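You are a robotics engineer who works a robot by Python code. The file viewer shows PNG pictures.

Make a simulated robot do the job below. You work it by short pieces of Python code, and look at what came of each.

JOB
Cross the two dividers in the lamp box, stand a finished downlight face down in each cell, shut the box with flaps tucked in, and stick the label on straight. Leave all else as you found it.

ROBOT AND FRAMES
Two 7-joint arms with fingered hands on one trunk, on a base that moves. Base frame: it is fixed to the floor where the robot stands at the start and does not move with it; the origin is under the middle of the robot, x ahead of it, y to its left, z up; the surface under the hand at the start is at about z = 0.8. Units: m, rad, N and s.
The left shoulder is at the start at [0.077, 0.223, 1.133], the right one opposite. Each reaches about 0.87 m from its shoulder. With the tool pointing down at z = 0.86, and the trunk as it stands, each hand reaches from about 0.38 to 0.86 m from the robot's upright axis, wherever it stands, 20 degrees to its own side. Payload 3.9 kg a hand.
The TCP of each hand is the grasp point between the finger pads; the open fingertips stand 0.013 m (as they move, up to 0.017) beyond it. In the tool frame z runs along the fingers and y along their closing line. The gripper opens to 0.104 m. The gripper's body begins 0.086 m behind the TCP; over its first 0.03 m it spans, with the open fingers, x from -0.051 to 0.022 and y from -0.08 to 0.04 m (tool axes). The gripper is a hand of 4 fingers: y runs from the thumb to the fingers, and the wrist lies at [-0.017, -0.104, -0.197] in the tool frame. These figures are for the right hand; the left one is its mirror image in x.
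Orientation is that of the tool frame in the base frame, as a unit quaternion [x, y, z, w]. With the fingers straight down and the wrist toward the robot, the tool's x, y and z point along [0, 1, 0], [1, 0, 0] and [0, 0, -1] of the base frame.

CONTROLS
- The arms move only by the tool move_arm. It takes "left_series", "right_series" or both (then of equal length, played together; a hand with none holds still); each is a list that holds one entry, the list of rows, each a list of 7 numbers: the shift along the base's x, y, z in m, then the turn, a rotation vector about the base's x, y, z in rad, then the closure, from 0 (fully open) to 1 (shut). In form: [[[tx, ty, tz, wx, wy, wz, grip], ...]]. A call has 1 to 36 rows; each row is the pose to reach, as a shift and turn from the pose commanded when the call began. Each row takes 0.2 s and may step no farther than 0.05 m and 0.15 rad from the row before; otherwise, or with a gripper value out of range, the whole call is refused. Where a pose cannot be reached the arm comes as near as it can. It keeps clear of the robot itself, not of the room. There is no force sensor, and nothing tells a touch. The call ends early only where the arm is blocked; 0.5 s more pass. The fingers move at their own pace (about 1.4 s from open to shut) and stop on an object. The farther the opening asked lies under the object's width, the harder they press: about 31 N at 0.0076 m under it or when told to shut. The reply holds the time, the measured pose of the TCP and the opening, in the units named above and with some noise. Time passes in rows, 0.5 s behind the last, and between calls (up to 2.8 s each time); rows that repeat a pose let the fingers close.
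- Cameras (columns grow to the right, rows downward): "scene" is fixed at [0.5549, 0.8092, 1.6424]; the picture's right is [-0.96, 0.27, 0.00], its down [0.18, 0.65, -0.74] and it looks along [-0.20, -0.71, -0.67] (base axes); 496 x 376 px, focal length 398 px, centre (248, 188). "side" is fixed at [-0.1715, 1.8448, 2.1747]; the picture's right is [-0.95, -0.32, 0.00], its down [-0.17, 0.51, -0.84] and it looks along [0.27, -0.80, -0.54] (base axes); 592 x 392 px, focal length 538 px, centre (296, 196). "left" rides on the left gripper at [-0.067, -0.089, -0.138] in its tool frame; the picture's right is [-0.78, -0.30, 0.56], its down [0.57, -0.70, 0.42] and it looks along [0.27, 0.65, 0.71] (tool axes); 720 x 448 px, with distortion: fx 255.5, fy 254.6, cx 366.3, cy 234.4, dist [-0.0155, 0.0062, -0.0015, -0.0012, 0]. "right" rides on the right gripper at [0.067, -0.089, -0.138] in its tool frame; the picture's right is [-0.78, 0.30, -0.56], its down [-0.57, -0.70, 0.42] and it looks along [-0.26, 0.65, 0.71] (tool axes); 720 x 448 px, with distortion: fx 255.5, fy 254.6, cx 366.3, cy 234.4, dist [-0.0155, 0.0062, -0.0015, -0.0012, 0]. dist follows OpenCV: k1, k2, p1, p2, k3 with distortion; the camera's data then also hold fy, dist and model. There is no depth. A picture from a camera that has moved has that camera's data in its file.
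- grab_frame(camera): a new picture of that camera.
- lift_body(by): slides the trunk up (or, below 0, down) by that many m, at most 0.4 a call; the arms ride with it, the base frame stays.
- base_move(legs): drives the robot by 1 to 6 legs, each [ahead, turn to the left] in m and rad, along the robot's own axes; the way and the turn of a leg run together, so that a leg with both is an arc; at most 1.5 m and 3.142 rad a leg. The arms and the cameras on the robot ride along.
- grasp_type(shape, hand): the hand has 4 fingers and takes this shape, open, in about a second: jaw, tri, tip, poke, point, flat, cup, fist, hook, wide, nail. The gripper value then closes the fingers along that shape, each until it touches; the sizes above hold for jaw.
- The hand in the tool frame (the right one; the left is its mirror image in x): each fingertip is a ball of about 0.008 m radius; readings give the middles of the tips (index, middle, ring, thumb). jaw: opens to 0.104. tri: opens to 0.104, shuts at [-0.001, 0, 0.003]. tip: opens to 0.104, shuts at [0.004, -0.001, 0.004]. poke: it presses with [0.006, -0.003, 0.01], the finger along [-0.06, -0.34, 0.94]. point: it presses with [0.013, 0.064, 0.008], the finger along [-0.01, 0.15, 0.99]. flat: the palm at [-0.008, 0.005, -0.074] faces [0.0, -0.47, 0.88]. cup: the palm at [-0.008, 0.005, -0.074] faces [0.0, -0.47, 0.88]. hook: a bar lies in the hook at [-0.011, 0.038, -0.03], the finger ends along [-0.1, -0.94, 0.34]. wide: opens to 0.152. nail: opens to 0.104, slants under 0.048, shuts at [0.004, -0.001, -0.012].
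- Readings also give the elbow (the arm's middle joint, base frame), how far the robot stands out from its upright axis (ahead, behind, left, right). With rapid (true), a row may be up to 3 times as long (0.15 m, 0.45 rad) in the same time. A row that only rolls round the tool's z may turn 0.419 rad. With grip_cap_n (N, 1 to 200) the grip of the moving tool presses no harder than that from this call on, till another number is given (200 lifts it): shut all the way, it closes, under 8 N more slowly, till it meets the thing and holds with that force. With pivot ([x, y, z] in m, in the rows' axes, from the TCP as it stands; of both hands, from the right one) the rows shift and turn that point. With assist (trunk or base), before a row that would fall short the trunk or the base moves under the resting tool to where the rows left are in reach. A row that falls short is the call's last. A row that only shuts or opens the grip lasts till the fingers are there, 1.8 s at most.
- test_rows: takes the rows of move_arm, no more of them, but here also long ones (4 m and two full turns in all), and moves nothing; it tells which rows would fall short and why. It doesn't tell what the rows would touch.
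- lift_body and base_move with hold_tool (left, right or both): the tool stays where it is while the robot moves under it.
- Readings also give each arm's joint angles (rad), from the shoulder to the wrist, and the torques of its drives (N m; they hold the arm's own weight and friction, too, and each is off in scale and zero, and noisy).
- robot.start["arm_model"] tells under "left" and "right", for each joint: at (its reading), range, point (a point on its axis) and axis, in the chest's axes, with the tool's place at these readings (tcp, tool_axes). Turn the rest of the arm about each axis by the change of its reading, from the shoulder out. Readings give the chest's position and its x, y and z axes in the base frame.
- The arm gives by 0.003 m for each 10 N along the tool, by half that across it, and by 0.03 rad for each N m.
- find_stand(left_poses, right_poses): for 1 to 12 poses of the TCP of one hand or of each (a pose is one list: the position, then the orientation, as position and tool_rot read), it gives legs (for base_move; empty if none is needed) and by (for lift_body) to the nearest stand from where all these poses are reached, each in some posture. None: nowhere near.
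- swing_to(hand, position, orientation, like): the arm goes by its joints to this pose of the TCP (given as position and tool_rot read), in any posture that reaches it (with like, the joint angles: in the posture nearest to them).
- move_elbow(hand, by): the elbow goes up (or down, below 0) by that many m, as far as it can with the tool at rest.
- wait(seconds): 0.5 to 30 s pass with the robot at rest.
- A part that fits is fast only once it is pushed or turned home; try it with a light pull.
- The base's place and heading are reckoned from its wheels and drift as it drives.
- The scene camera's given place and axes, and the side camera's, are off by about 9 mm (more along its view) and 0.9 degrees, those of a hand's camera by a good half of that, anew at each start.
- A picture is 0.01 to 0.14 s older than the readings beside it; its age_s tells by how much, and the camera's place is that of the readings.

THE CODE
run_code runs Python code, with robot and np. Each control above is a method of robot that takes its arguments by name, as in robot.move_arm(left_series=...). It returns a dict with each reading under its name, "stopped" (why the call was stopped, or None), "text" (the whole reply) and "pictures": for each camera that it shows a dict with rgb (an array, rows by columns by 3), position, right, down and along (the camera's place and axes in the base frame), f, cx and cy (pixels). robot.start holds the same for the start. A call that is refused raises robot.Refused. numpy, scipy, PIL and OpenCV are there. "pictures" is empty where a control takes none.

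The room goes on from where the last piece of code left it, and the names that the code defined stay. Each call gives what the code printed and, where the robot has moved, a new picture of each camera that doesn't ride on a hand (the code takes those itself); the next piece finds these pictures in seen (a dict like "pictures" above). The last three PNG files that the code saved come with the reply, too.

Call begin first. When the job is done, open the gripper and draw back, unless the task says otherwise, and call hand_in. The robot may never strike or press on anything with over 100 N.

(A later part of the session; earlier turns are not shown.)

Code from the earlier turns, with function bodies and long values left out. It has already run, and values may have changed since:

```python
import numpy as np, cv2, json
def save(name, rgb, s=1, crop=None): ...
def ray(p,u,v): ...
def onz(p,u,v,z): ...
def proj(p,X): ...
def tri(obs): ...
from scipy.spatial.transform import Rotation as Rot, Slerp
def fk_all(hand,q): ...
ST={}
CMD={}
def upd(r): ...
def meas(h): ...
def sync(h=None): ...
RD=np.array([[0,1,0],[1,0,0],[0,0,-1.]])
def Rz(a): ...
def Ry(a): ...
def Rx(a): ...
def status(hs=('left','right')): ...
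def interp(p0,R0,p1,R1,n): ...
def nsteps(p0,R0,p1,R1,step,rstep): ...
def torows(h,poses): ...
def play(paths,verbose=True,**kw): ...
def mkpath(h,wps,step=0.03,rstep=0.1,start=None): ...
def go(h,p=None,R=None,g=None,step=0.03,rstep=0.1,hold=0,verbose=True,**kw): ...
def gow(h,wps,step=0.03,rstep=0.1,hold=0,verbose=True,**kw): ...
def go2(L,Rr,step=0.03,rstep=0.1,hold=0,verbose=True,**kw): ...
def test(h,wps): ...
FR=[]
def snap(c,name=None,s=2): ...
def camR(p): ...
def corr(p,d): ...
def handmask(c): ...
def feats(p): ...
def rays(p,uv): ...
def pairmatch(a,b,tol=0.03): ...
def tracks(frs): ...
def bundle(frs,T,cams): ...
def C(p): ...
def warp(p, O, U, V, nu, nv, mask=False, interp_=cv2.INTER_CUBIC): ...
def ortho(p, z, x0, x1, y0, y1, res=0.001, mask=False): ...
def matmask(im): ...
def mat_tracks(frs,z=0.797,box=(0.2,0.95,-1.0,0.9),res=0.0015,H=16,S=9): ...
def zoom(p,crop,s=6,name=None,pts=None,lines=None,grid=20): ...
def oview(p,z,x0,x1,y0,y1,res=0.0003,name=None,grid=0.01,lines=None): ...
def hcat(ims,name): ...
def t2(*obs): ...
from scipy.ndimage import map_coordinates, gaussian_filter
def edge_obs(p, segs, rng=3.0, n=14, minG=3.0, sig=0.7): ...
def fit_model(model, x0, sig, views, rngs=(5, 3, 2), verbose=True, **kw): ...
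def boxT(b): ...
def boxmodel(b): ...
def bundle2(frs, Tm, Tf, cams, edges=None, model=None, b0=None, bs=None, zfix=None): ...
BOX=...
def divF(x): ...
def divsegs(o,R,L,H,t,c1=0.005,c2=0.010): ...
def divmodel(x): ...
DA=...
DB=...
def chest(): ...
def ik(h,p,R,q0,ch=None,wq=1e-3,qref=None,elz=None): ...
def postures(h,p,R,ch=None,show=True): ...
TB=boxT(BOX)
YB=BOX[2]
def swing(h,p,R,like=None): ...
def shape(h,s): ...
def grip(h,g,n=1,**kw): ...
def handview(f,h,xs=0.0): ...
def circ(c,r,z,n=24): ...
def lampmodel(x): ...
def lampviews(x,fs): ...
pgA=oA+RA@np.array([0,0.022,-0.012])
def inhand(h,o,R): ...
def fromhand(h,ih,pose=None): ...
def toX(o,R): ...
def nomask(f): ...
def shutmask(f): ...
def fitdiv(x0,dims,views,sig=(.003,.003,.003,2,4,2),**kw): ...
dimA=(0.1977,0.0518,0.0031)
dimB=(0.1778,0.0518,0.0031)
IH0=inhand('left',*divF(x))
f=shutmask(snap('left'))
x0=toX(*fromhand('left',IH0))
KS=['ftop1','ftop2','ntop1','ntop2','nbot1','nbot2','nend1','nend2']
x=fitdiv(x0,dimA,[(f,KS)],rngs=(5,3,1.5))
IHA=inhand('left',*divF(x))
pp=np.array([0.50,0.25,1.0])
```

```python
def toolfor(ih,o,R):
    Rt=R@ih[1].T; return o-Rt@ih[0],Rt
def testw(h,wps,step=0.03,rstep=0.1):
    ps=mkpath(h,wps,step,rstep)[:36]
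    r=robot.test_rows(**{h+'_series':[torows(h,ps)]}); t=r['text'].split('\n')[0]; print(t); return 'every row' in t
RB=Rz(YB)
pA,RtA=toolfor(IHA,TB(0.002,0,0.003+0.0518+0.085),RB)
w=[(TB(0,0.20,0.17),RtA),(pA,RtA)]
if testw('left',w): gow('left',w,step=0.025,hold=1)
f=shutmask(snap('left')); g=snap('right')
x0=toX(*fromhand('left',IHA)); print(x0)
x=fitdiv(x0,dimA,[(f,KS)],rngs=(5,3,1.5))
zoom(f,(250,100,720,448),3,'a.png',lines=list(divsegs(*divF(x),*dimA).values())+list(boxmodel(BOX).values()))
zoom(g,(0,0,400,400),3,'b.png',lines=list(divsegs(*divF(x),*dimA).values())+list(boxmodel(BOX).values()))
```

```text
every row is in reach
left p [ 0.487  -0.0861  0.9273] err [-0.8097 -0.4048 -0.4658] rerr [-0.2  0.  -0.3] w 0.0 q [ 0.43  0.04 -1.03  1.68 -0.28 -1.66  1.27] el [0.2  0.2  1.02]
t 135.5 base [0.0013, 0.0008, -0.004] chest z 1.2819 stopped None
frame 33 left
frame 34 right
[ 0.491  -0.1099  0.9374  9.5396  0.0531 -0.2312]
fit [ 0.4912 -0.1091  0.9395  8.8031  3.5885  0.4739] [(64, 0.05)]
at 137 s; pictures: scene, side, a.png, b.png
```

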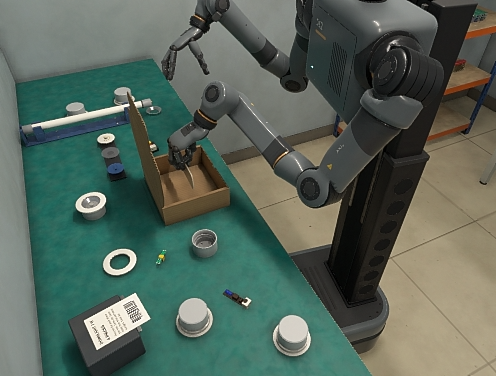

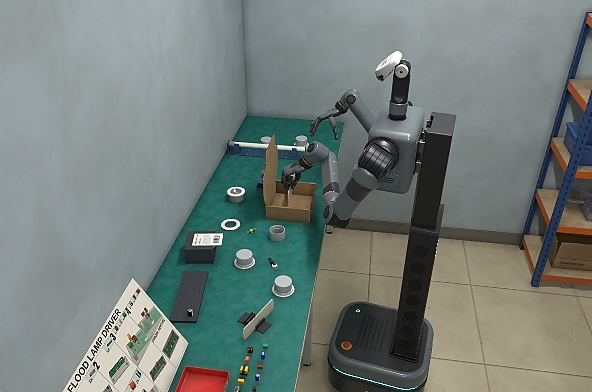

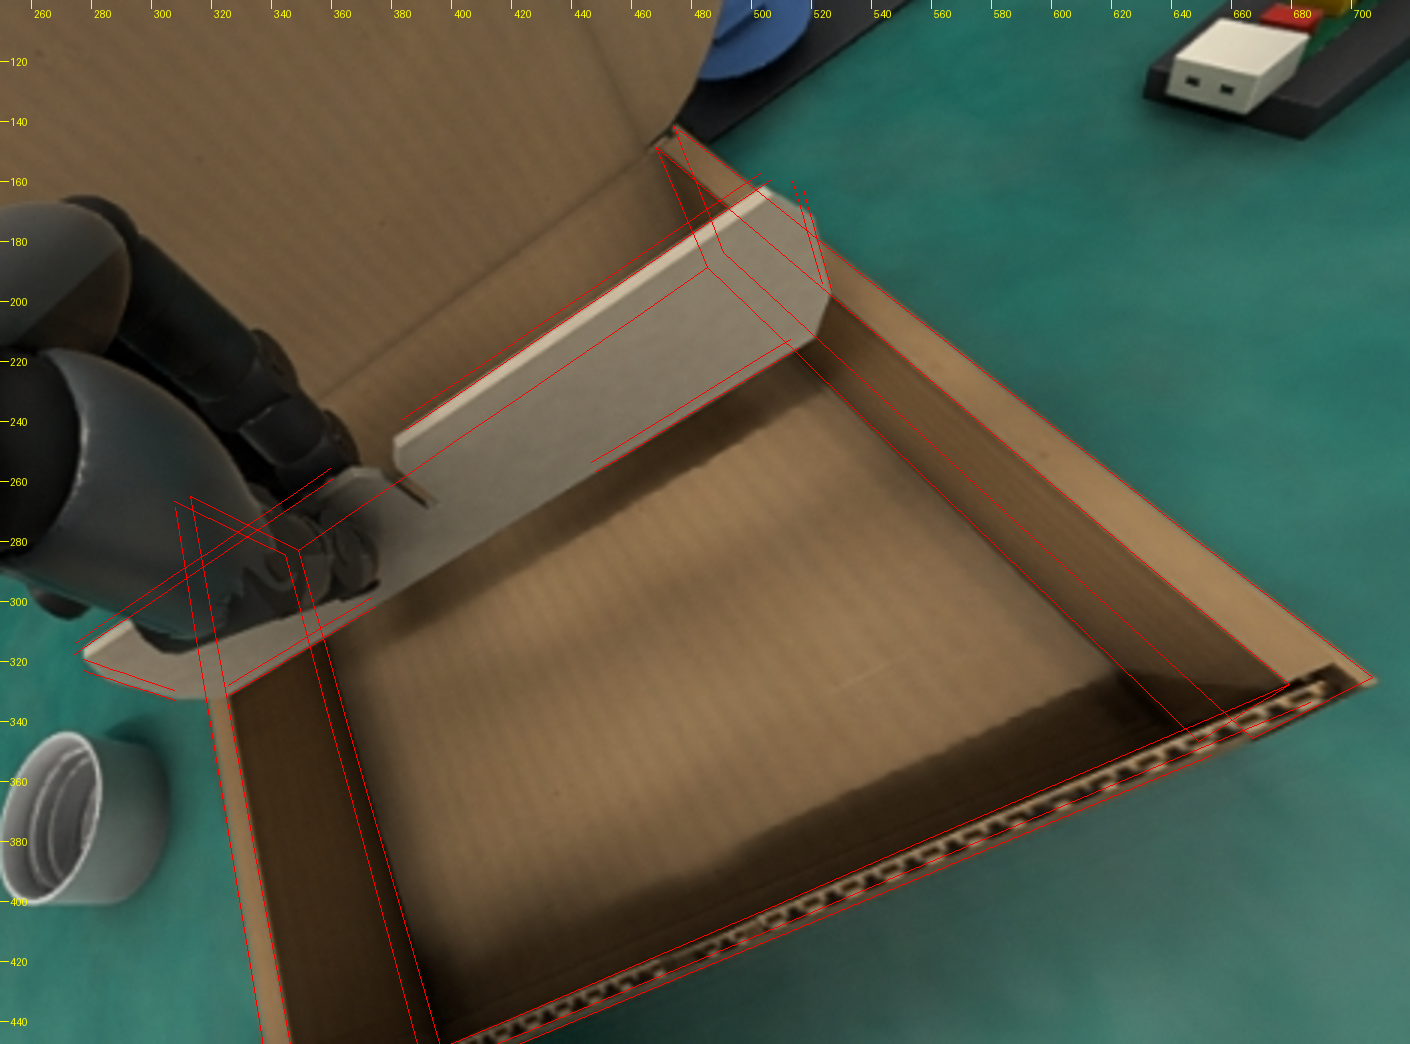

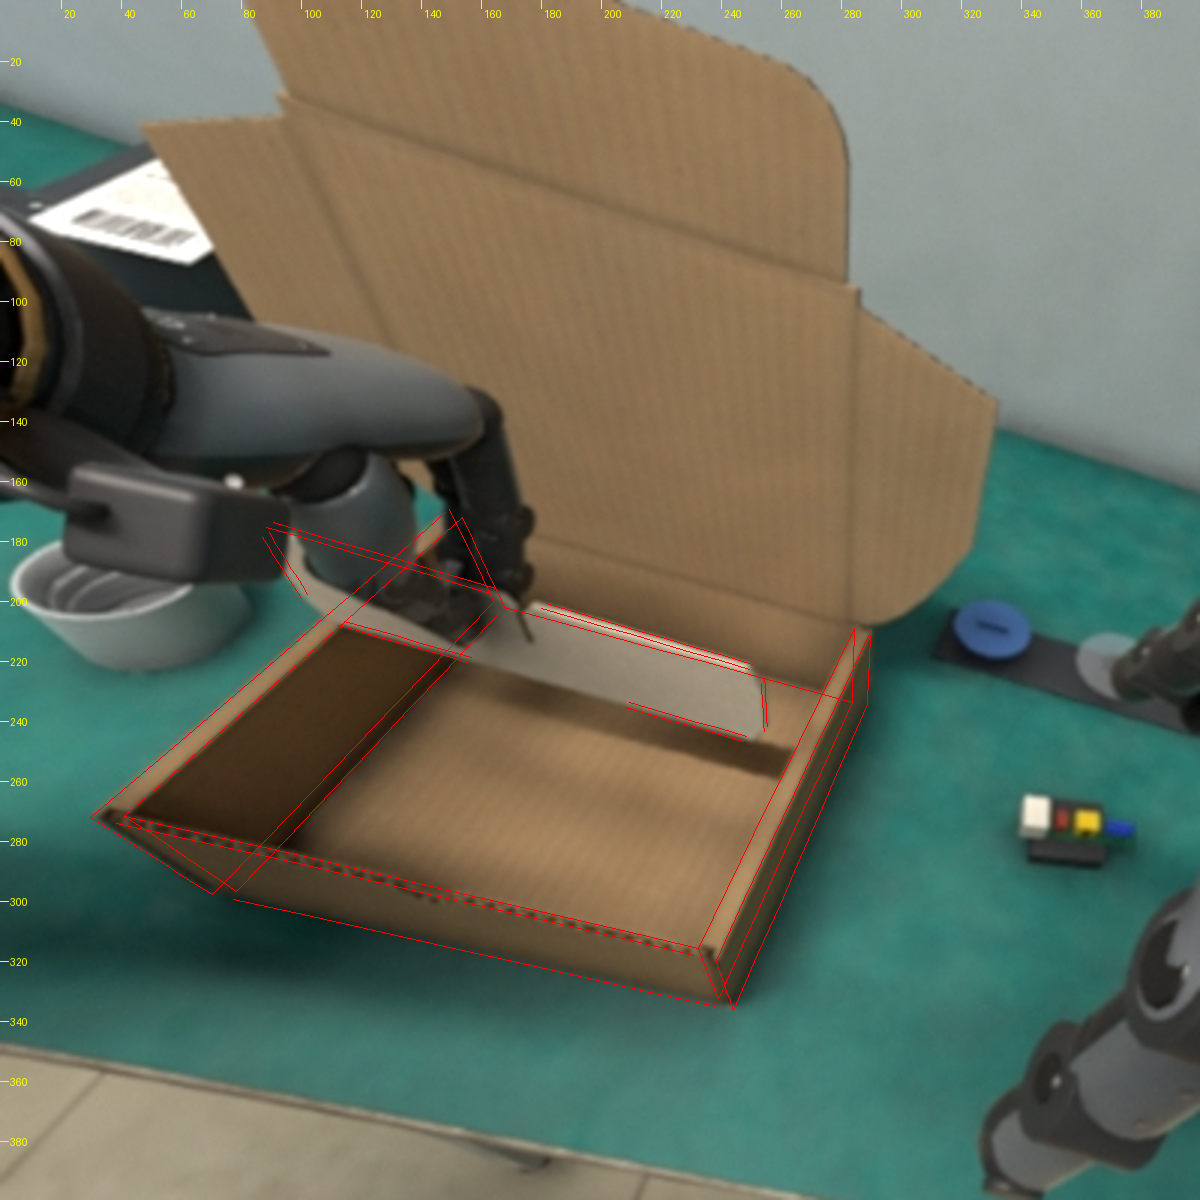

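```python
def edge_obs(p,segs,rng=3.0,n=14,minG=3.0,sig=0.7):
    c=C(p); p=FR[p] if isinstance(p,(int,np.integer)) else p
    im=np.asarray(p['rgb']).astype(float); im=np.stack([gaussian_filter(im[...,k],sig) for k in range(3)],-1)
    hm=p['mask'] if 'mask' in p else (handmask(p['cam']) if p['cam'] in('left','right') else np.full(im.shape[:2],255)); out=[]
    s=np.arange(-rng-1,rng+1.01,0.25)
    for k,sg_ in segs:
        A,B=sg_[0],sg_[1]; nn=max(2,min(n,int(np.linalg.norm(B-A)/0.003)))
        for t in np.linspace(0.1,0.9,nn):
            X=A+(B-A)*t
            if (X-c['position'])@c['along']<0.35*np.linalg.norm(X-c['position']): continue
            u,u2=proj(c,[X,X+(B-A)*0.01]); tg=(u2-u)/np.linalg.norm(u2-u); nr=np.array([-tg[1],tg[0]])
            if not(6<u[0]<im.shape[1]-6 and 6<u[1]<im.shape[0]-6) or hm[int(u[1]),int(u[0])]==0: continue
            pr=0
            for o in(-1.2,0,1.2):
                q=u+o*tg+s[:,None]*nr; pr=pr+np.stack([map_coordinates(im[...,ch],[q[:,1],q[:,0]],order=1) for ch in range(3)],1)/3
            df=pr[4:]-pr[:-4]
            if k in POL:
                dirv,wv=POL[k]; sgn=np.sign((proj(c,X+dirv*0.001)[0]-u)@nr); g=np.maximum(sgn*(df@wv),0)
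            else: g=np.linalg.norm(df,axis=1)
            ss=s[2:-2]; i=(g*np.exp(-0.5*(ss/(rng*1.2))**2)).argmax()
            if i==0 or i==len(g)-1 or g[i]<minG: continue
            w=g[max(0,i-3):i+4]**3; so=(ss[max(0,i-3):i+4]*w).sum()/w.sum()
            out.append((k,t,u+so*nr,nr,g[i]))
    return out
POL={}
def divsegs(o,R,L,H,t,c1=0.0065,c2=0.0135,pre=''):
    f=lambda a,b,z:o+R@np.array([a,b,z]); M={}; WV=np.array([0.7,0.1,0.5])
    for n,s in(('n',-1),('f',1)):
        a=s*t/2
        for e,q in(('1',1),('2',-1)):
            M[pre+n+'top'+e]=(f(a,q*0.01,0),f(a,q*(L/2-c1),0)); POL[pre+n+'top'+e]=(-s*R[:,0],WV)
            M[pre+n+'bot'+e]=(f(a,q*0.012,-H),f(a,q*(L/2-c1),-H))
            M[pre+n+'end'+e]=(f(a,q*L/2,-c2),f(a,q*L/2,-H+c2))
            M[pre+n+'cb'+e]=(f(a,q*L/2,-H+c2),f(a,q*(L/2-c1),-H))
            M[pre+n+'ct'+e]=(f(a,q*L/2,-c2),f(a,q*(L/2-c1),0))
    return M
KS=['ftop1','ftop2','ntop1','ntop2','nbot1','nbot2','nend1','nend2','ncb1','ncb2']
for fi in(31,32,33):
    f=FR[fi]; x0=toX(*fromhand('left',IHA,f['tool'])); x=fitdiv(x0,dimA,[(f,KS)],rngs=(5,3,1.5)); print(x0, np.array(f['tips']).round(4).tolist())
x=fitdiv(x,dimA,[(f,KS),(FR[34],['ftop2','ntop2','nbot2','nbot1','fend2'])],rngs=(3,1.5))
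zoom(f,(260,140,560,360),5,'a.png',lines=list(divsegs(*divF(x),*dimA).values()))
zoom(g,(70,160,280,270),6,'b.png',lines=list(divsegs(*divF(x),*dimA).values()))
```

```text
fit [  0.3989   0.6098   0.8563 -13.1129   0.4069   0.7956] [(73, 0.03)]
[  0.4004   0.6091   0.8556 -13.5003   2.3494   0.0997] [[-0.0074, 0.0064, 0.0035], [0.011, 0.0075, 0.0035], [0.0304, -0.0069, -0.0565], [0.0004, -0.007, 0.003]]
fit [  0.4002   0.6089   0.9557 -13.5589   2.3218   0.0093] [(74, 0.03)]
[  0.4004   0.6088   0.9555 -13.5003   2.3494   0.0997] [[-0.0074, 0.0064, 0.0035], [0.011, 0.0075, 0.0035], [0.0303, -0.0048, -0.0634], [0.0004, -0.007, 0.003]]
fit [ 0.4896 -0.1092  0.9378  8.709   0.6907  0.4068] [(74, 0.04)]
[ 0.491  -0.1099  0.9374  9.5396  0.0531 -0.2312] [[-0.0074, 0.0064, 0.0035], [0.0111, 0.0068, 0.0037], [0.0299, -0.0044, -0.0636], [0.0004, -0.007, 0.003]]
fit [ 0.4888 -0.1084  0.9388  8.1723  0.2482 -0.2676] [(74, 0.11), (64, 0.61)]
at 137 s; pictures: a.png, b.png
```

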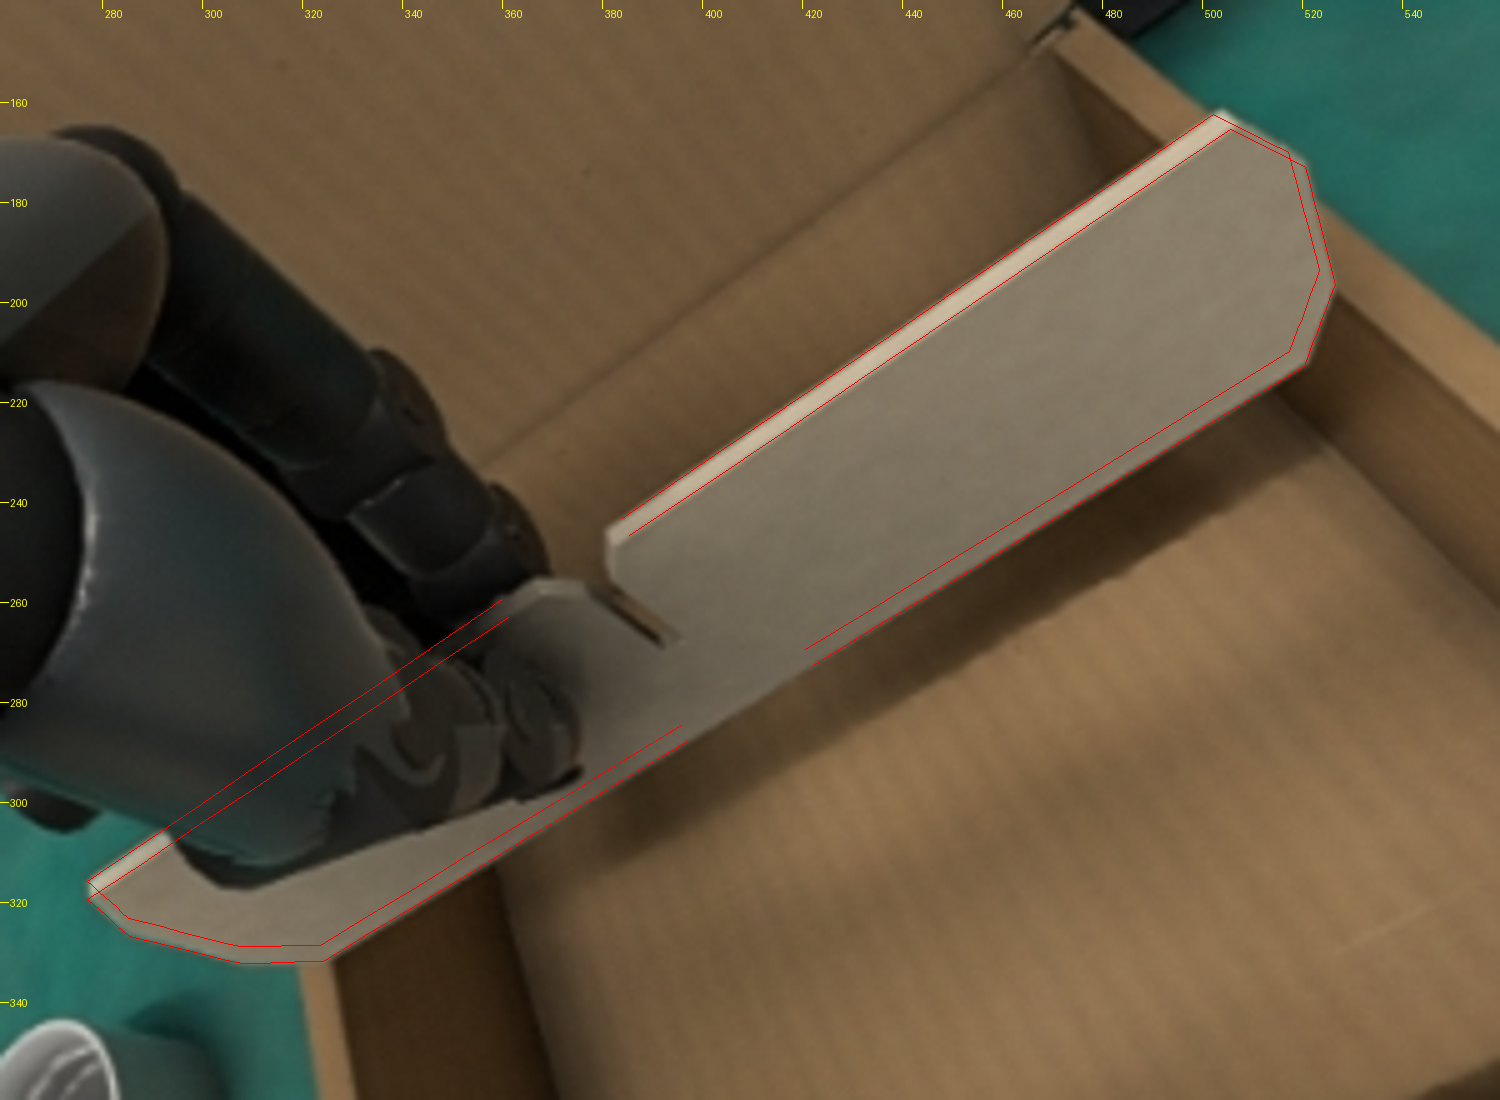

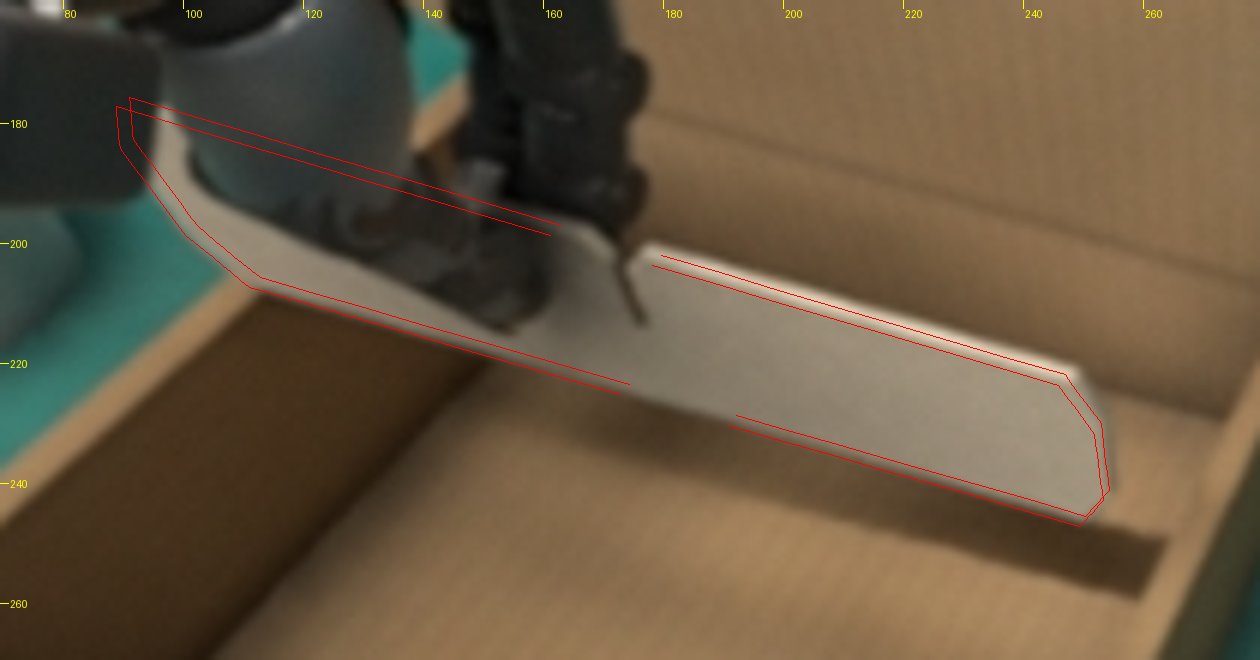

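```python
def inbox(X): return RB.T@(np.array(X)-TB(0,0,0))
def measA(show=None):
    global IHA
    f=shutmask(snap('left')); x0=toX(*fromhand('left',IHA)); x=fitdiv(x0,dimA,[(f,KS)],rngs=(4,2.5,1.5)); IHA=inhand('left',*divF(x))
    print('in box mm',(inbox(x[:3])*1000).round(1),'yaw,tilt,pitch',np.round([x[3]-YB,x[4],x[5]],2))
    if show: zoom(f,(250,120,600,400),4,show,lines=list(divsegs(*divF(x),*dimA).values()))
    return x
x=fitdiv(x,dimA,[(FR[33],KS)],rngs=(3,1.5)); IHA=inhand('left',*divF(x))
go('left',*toolfor(IHA,TB(0.002,0,0.055+0.08),RB),hold=1)
measA()
go('left',*toolfor(IHA,TB(0.002,0,0.055+0.006),RB),step=0.012,hold=2)
x=measA('a.png')
```

```text
fit [ 0.4893 -0.109   0.938   8.5526  0.5602  0.1605] [(74, 0.05)]
left p [ 0.4881 -0.0882  0.9219] err [-1.1174 -1.529  -0.3367] rerr [-0.   0.2 -0.1] w 0.0 q [ 0.43  0.03 -1.03  1.66 -0.3  -1.65  1.29] el [0.21 0.2  1.02]
t 139.1 base [0.0013, 0.0008, -0.004] chest z 1.2818 stopped None
frame 35 left
fit [ 0.4917 -0.11    0.9342  8.2911  1.255  -0.2656] [(74, 0.03)]
in box mm [  1.6  -0.5 136.2] yaw,tilt,pitch [-1.54  1.25 -0.27]
left p [ 0.4882 -0.0878  0.8464] err [ 0.1384 -0.1512 -0.3979] rerr [ 0.   0.  -0.3] w 0.0 q [ 0.39  0.04 -1.1   1.48 -0.35 -1.48  1.44] el [0.19 0.2  1.01]
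t 142.0 base [0.0013, 0.0008, -0.004] chest z 1.2821 stopped None
frame 36 left
fit [ 0.4919 -0.1103  0.8573  9.2005 -0.3127 -0.047 ] [(74, 0.03)]
in box mm [ 1.8 -0.8 59.3] yaw,tilt,pitch [-0.63 -0.31 -0.05]
at 143 s; pictures: scene, side, a.png
```

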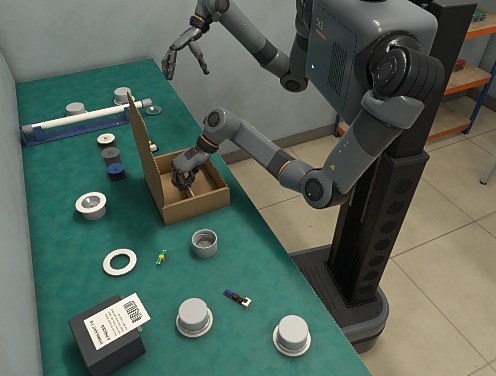

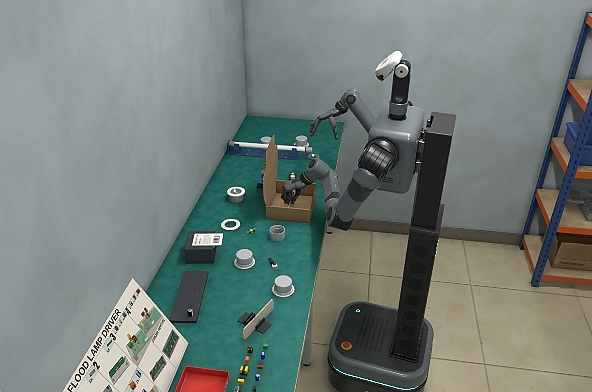

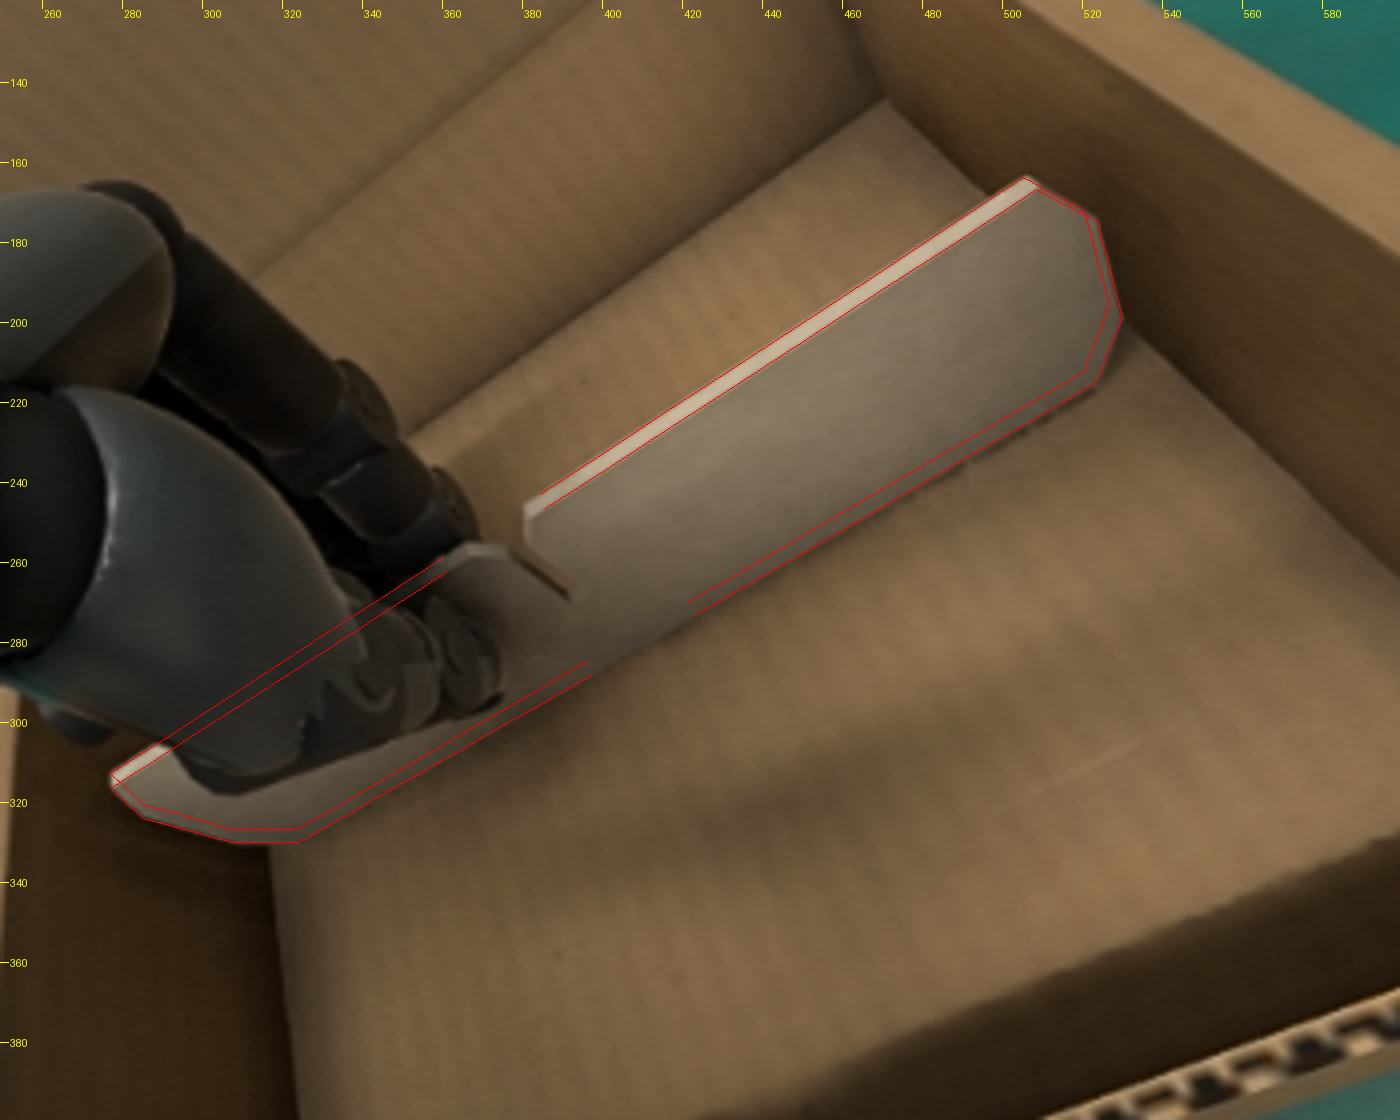

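```python
p,R=CMD['left']
go('left',p+[0,0.0005,-0.0055],Rz(0.7)@R,step=0.002,hold=1)
x=measA()
grip('left',0.92,2)
x=measA()
grip('left',0.85,2)
x=measA('a.png')
```

```text
left p [ 0.4874 -0.0866  0.8408] err [-0.6616  0.5488 -0.4979] rerr [-0.   0.2  0.1] w 0.0 q [ 0.38  0.04 -1.1   1.46 -0.35 -1.48  1.45] el [0.19 0.2  1.02]
t 145.5 base [0.0013, 0.0008, -0.004] chest z 1.2821 stopped None
frame 37 left
fit [ 0.4897 -0.1096  0.854   9.3248  0.397  -0.2548] [(73, 0.08)]
in box mm [-0.3  0.3 56. ] yaw,tilt,pitch [-0.51  0.4  -0.25]
g 0.92 w 0.0085 [[-0.0078, 0.0118, 0.0041], [0.0107, 0.0117, 0.0047], [0.0301, -0.0071, -0.0552], [-0.0001, -0.0131, 0.0021]]
frame 38 left
fit [ 0.4892 -0.11    0.8526  9.5472  0.5051 -0.1319] [(74, 0.04)]
in box mm [-0.8 -0.1 54.6] yaw,tilt,pitch [-0.28  0.51 -0.13]
g 0.85 w 0.016 [[-0.0091, 0.0159, 0.0051], [0.0118, 0.0157, 0.004], [0.0298, -0.0064, -0.054], [-0.0006, -0.0158, 0.0036]]
frame 39 left
fit [ 0.4893 -0.1103  0.8527  9.7947  0.5991  0.3048] [(74, 0.05)]
in box mm [-0.8 -0.4 54.7] yaw,tilt,pitch [-0.04  0.6   0.3 ]
at 150 s; pictures: scene, side, a.png
```

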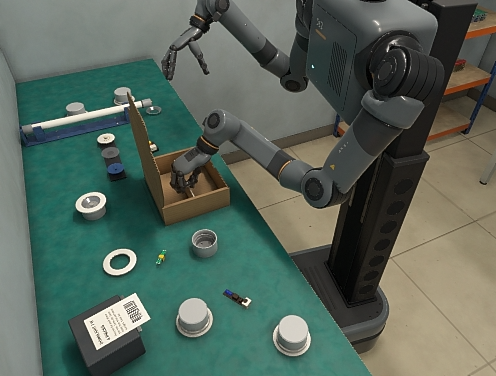

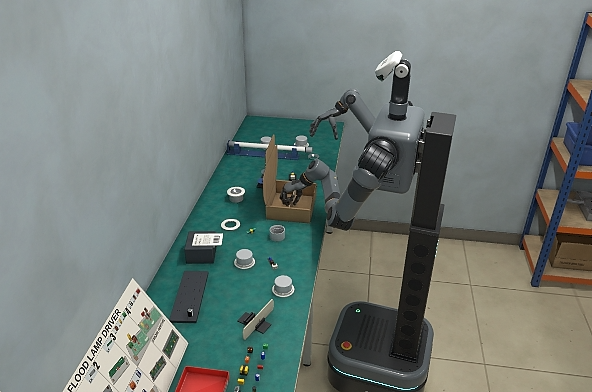

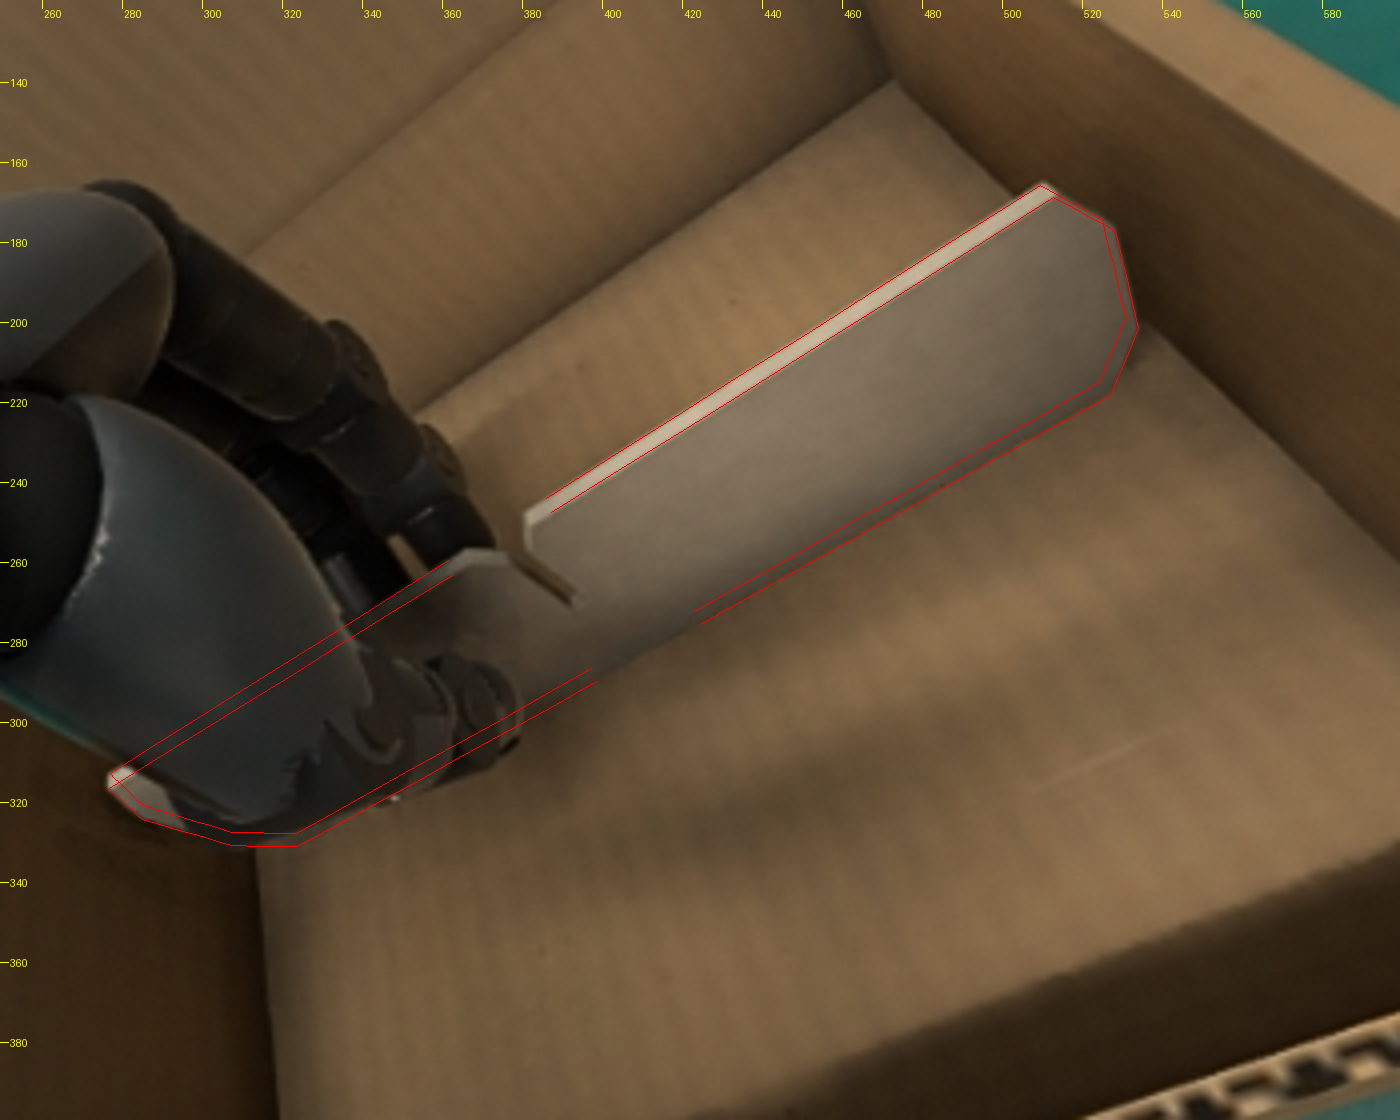

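```python
XA=x.copy()
grip('left',0.7,1)
go('left',CMD['left'][0]+[0,0,0.04],step=0.01,verbose=False)
go('left',CMD['left'][0]+[0,0,0.08],step=0.025,hold=1)
f=shutmask(snap('left')); XA=fitdiv(XA,dimA,[(f,KS)],rngs=(3,1.5)); print(inbox(XA[:3]))
oB,RBh=divF(DB); RgB=Rz(DB[3])@RD
pgB=oB+RBh@np.array([0,-0.035,-0.010])
gow('left',[(TB(0,0.22,0.19),Rz(YB)@RD),([0.52,0.36,1.0],Rz(YB)@RD),(pgB+[0.02,-0.03,0.12],RgB),(pgB+[0,0,0.03],RgB,0.8)],hold=1)
f=shutmask(snap('left')); xB=fitdiv(DB[:6],dimB,[(f,['ftop2','ntop2','nbot2','nend2','ncb2'])],rngs=(3,1.5))
zoom(f,(250,150,620,420),4,'a.png',lines=list(divsegs(*divF(DB),*dimB).values()))
```

```text
g 0.7 w 0.0315 [[-0.0088, 0.024, 0.0038], [0.0116, 0.0238, 0.0045], [0.0298, -0.0064, -0.054], [-0.0002, -0.0237, 0.0026]]
left p [ 0.4869 -0.0878  0.9608] err [-1.1616 -0.6512 -0.4979] rerr [-0.   0.2 -0. ] w 0.0316 q [ 0.46 -0.01 -1.01  1.7  -0.32 -1.76  1.27] el [0.21 0.18 1.03]
t 156.1 base [0.0013, 0.0008, -0.004] chest z 1.2816 stopped None
frame 40 left
fit [ 0.4895 -0.1101  0.852   9.541   0.571   0.0438] [(107, 0.06)]
[-0.0005 -0.0002  0.054 ]
left p [0.3517 0.5848 0.8753] err [-1.0613 -0.6546  0.1519] rerr [ 0.1 -0.2 -0. ] w 0.0201 q [-0.46  0.71  0.55  1.75  1.25 -1.14 -0.72] el [-0.03  0.42  1.09]
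t 163.4 base [0.0013, 0.0008, -0.004] chest z 1.282 stopped None
frame 41 left
fit [  0.3614   0.6193   0.8555 -13.0922   0.0165   0.8127] [(42, 0.04)]
at 164 s; pictures: scene, side, a.png
```

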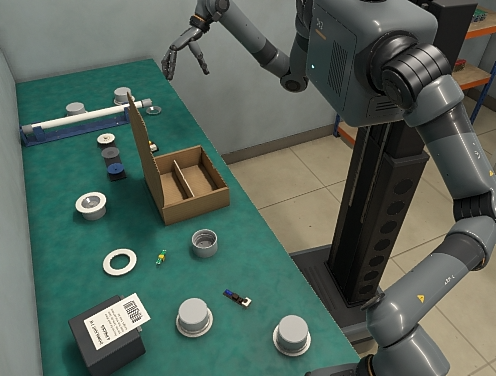

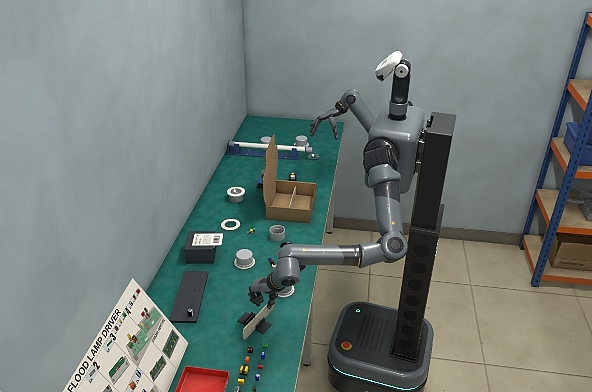

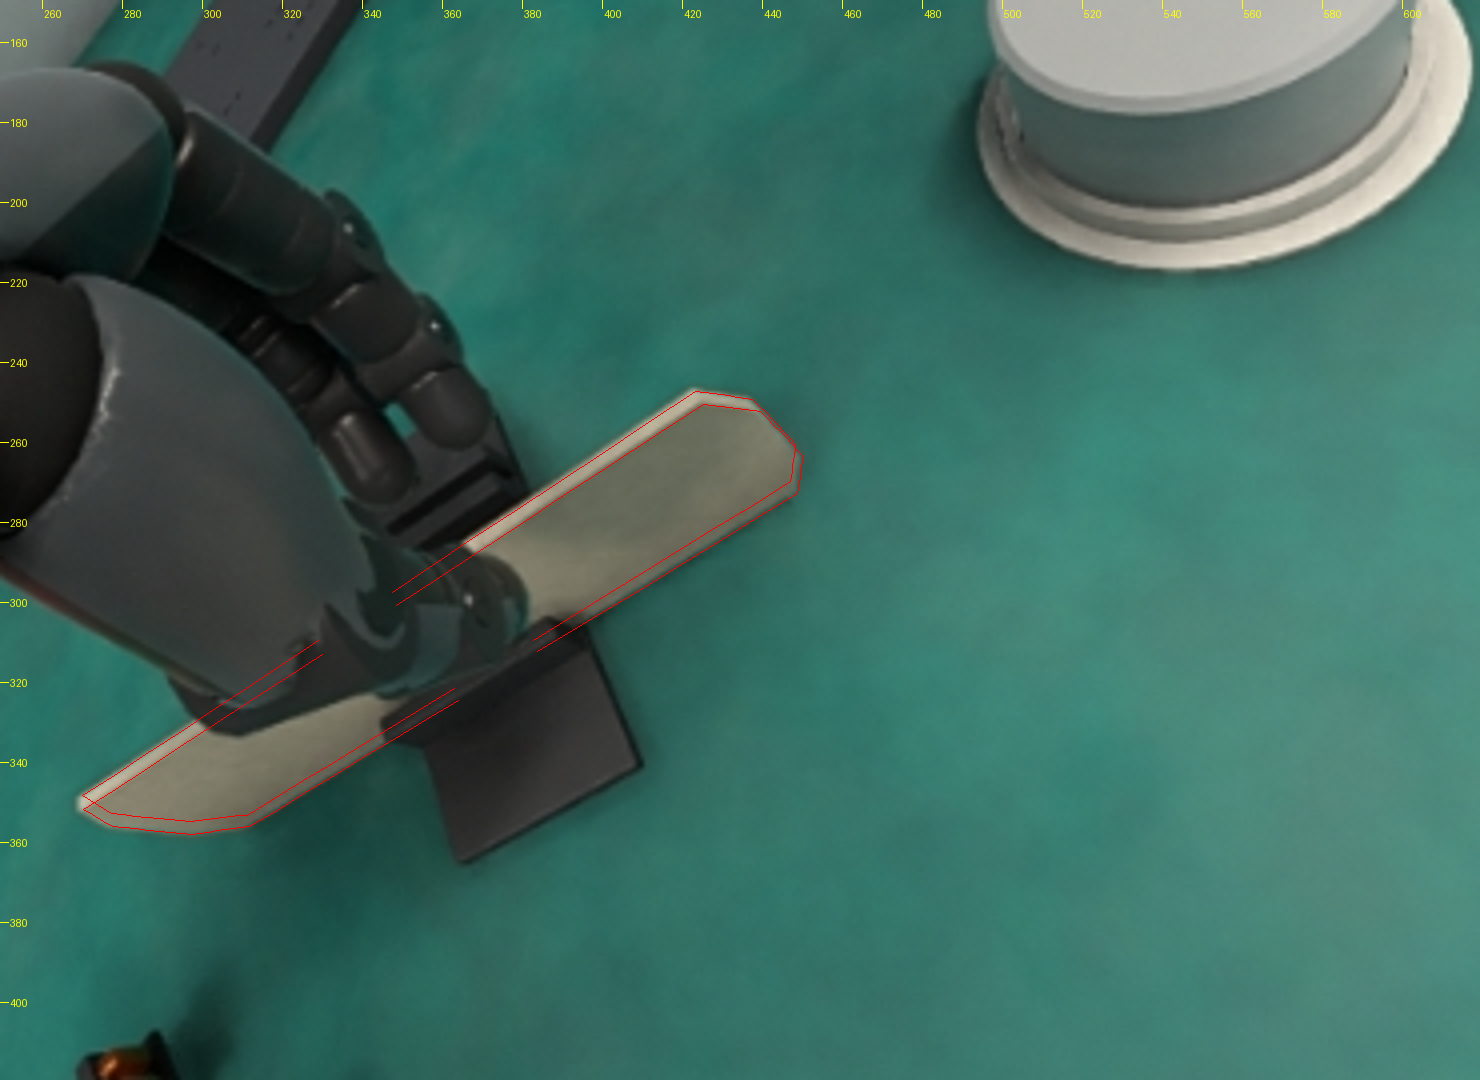

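```python
go('left',pgB+[0.0003,0.0003,0.0],step=0.008,hold=1)
grip('left',1.0,2,grip_cap_n=12)
IHB=inhand('left',oB,RBh)
go('left',CMD['left'][0]+[0,0,0.03],step=0.006,verbose=False)
go('left',CMD['left'][0]+[0,0,0.07],step=0.02,hold=1)
def measB(show=None,extra=[]):
    global IHB
    f=shutmask(snap('left')); x0=toX(*fromhand('left',IHB)); x=fitdiv(x0,dimB,[(f,KS)]+extra,rngs=(4,2.5,1.5)); IHB=inhand('left',*divF(x))
    print('in box mm',(inbox(x[:3])*1000).round(1),'yaw,tilt,pitch',np.round([x[3]-YB+90,x[4],x[5]],2))
    if show: zoom(f,(200,170,520,400),4,show,lines=list(divsegs(*divF(x),*dimB).values()))
    return x
x=measB('a.png')
```

```text
left p [0.3529 0.5859 0.8451] err [-0.1613  0.1454 -0.0481] rerr [ 0.1 -0.2  0.1] w 0.0196 q [-0.43  0.69  0.5   1.68  1.23 -1.09 -0.77] el [-0.02  0.42  1.08]
t 167.2 base [0.0013, 0.0008, -0.004] chest z 1.282 stopped None
g 1.0 w 0.0008 [[-0.0065, 0.0078, 0.0041], [0.0112, 0.0064, 0.0033], [0.0305, -0.0074, -0.0581], [-0.0003, -0.0069, 0.0026]]
left p [0.3531 0.5863 0.9454] err [0.0387 0.5454 0.2519] rerr [ 0.2 -0.4 -0. ] w 0.0003 q [-0.49  0.77  0.66  1.87  1.3  -1.24 -0.61] el [-0.04  0.43  1.11]
t 172.1 base [0.0013, 0.0008, -0.004] chest z 1.282 stopped None
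frame 42 left
fit [  0.3602   0.6195   0.9562 -10.8737   1.87    -0.4463] [(79, 0.08)]
in box mm [ -3.4 740.7 158.2] yaw,tilt,pitch [69.3   1.87 -0.45]
at 173 s; pictures: scene, side, a.png
```

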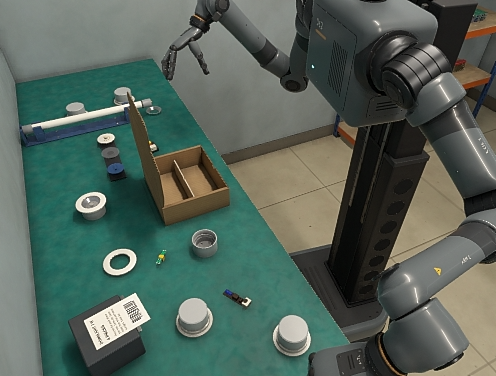

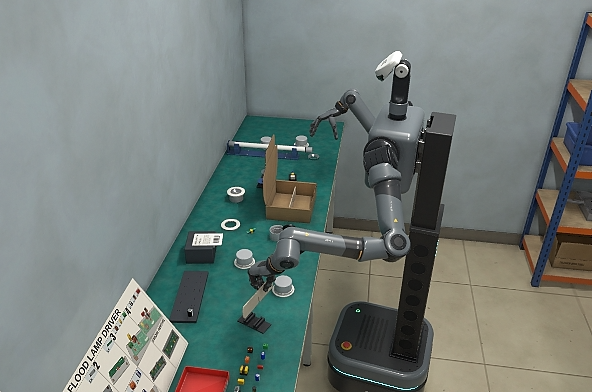

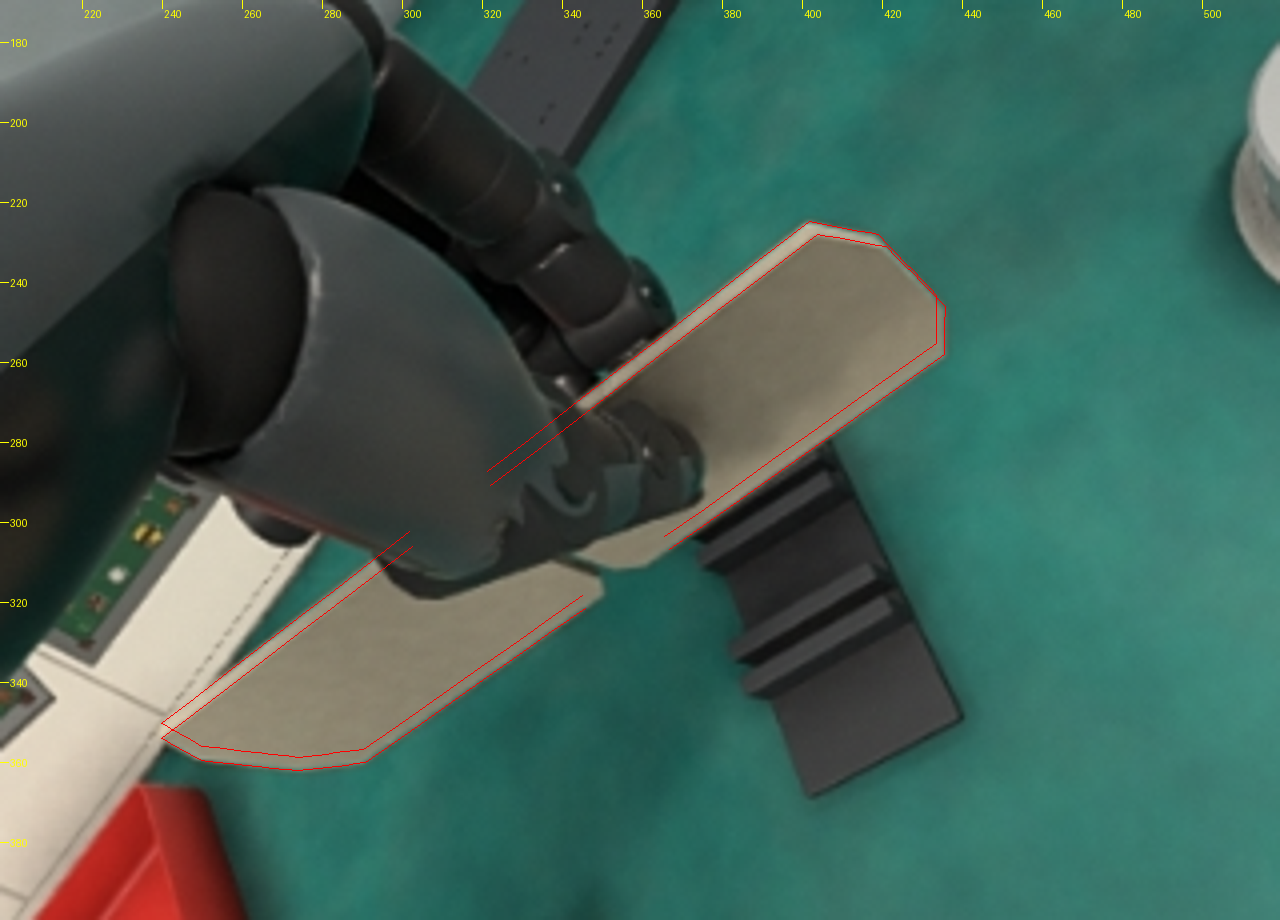

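```python
RBB=Rz(YB-90)
gow('left',[([0.45,0.50,1.0],Rz(-5)@RD),([0.52,0.34,1.0],Rz(-10)@RD)],step=0.025)
p1,R1=toolfor(IHB,TB(0.03,0.36,0.20),RBB)
p2,_=toolfor(IHB,TB(-0.015,0.22,0.18),RBB)
p3,_=toolfor(IHB,TB(-0.015,0.0,0.145),RBB)
print(p1,p2,p3)
w=[([0.52,0.25,1.0],Rz(-30)@RD),(p2,R1),(p3,R1)]
if testw('left',w): gow('left',w,step=0.025,hold=1)
x=measB('a.png'); g=snap('right')
zoom(g,(0,60,400,400),3,'b.png',lines=list(divsegs(*divF(x),*dimB).values())+list(divsegs(*divF(XA),*dimA).values()))
```

```text
left p [0.5195 0.3407 1.0001] err [-0.5  0.7  0.1] rerr [-0.3  0.   0. ] w 0.0003 q [-0.02  0.82  0.    2.15  0.74 -1.31  0.26] el [0.09 0.44 1.09]
t 177.9 base [0.0013, 0.0008, -0.004] chest z 1.282 stopped None
[0.4247 0.2446 0.987 ] [0.4043 0.099  0.967 ] [ 0.4418 -0.1178  0.932 ]
every row is in reach
left p [ 0.4417 -0.1176  0.9323] err [-0.1222  0.2172  0.3341] rerr [-0.   0.2  0. ] w 0.0003 q [ 0.53  0.31 -0.9   1.89  0.8  -1.23 -0.26] el [0.24 0.27 1.05]
t 183.7 base [0.0013, 0.0008, -0.004] chest z 1.2814 stopped None
frame 43 left
fit [  0.4763  -0.1125   0.9431 -79.7399   0.3652  -0.0813] [(79, 0.05)]
in box mm [-14.   -0.3 145.1] yaw,tilt,pitch [ 0.43  0.37 -0.08]
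frame 44 right
at 185 s; pictures: scene, side, a.png, b.png
```

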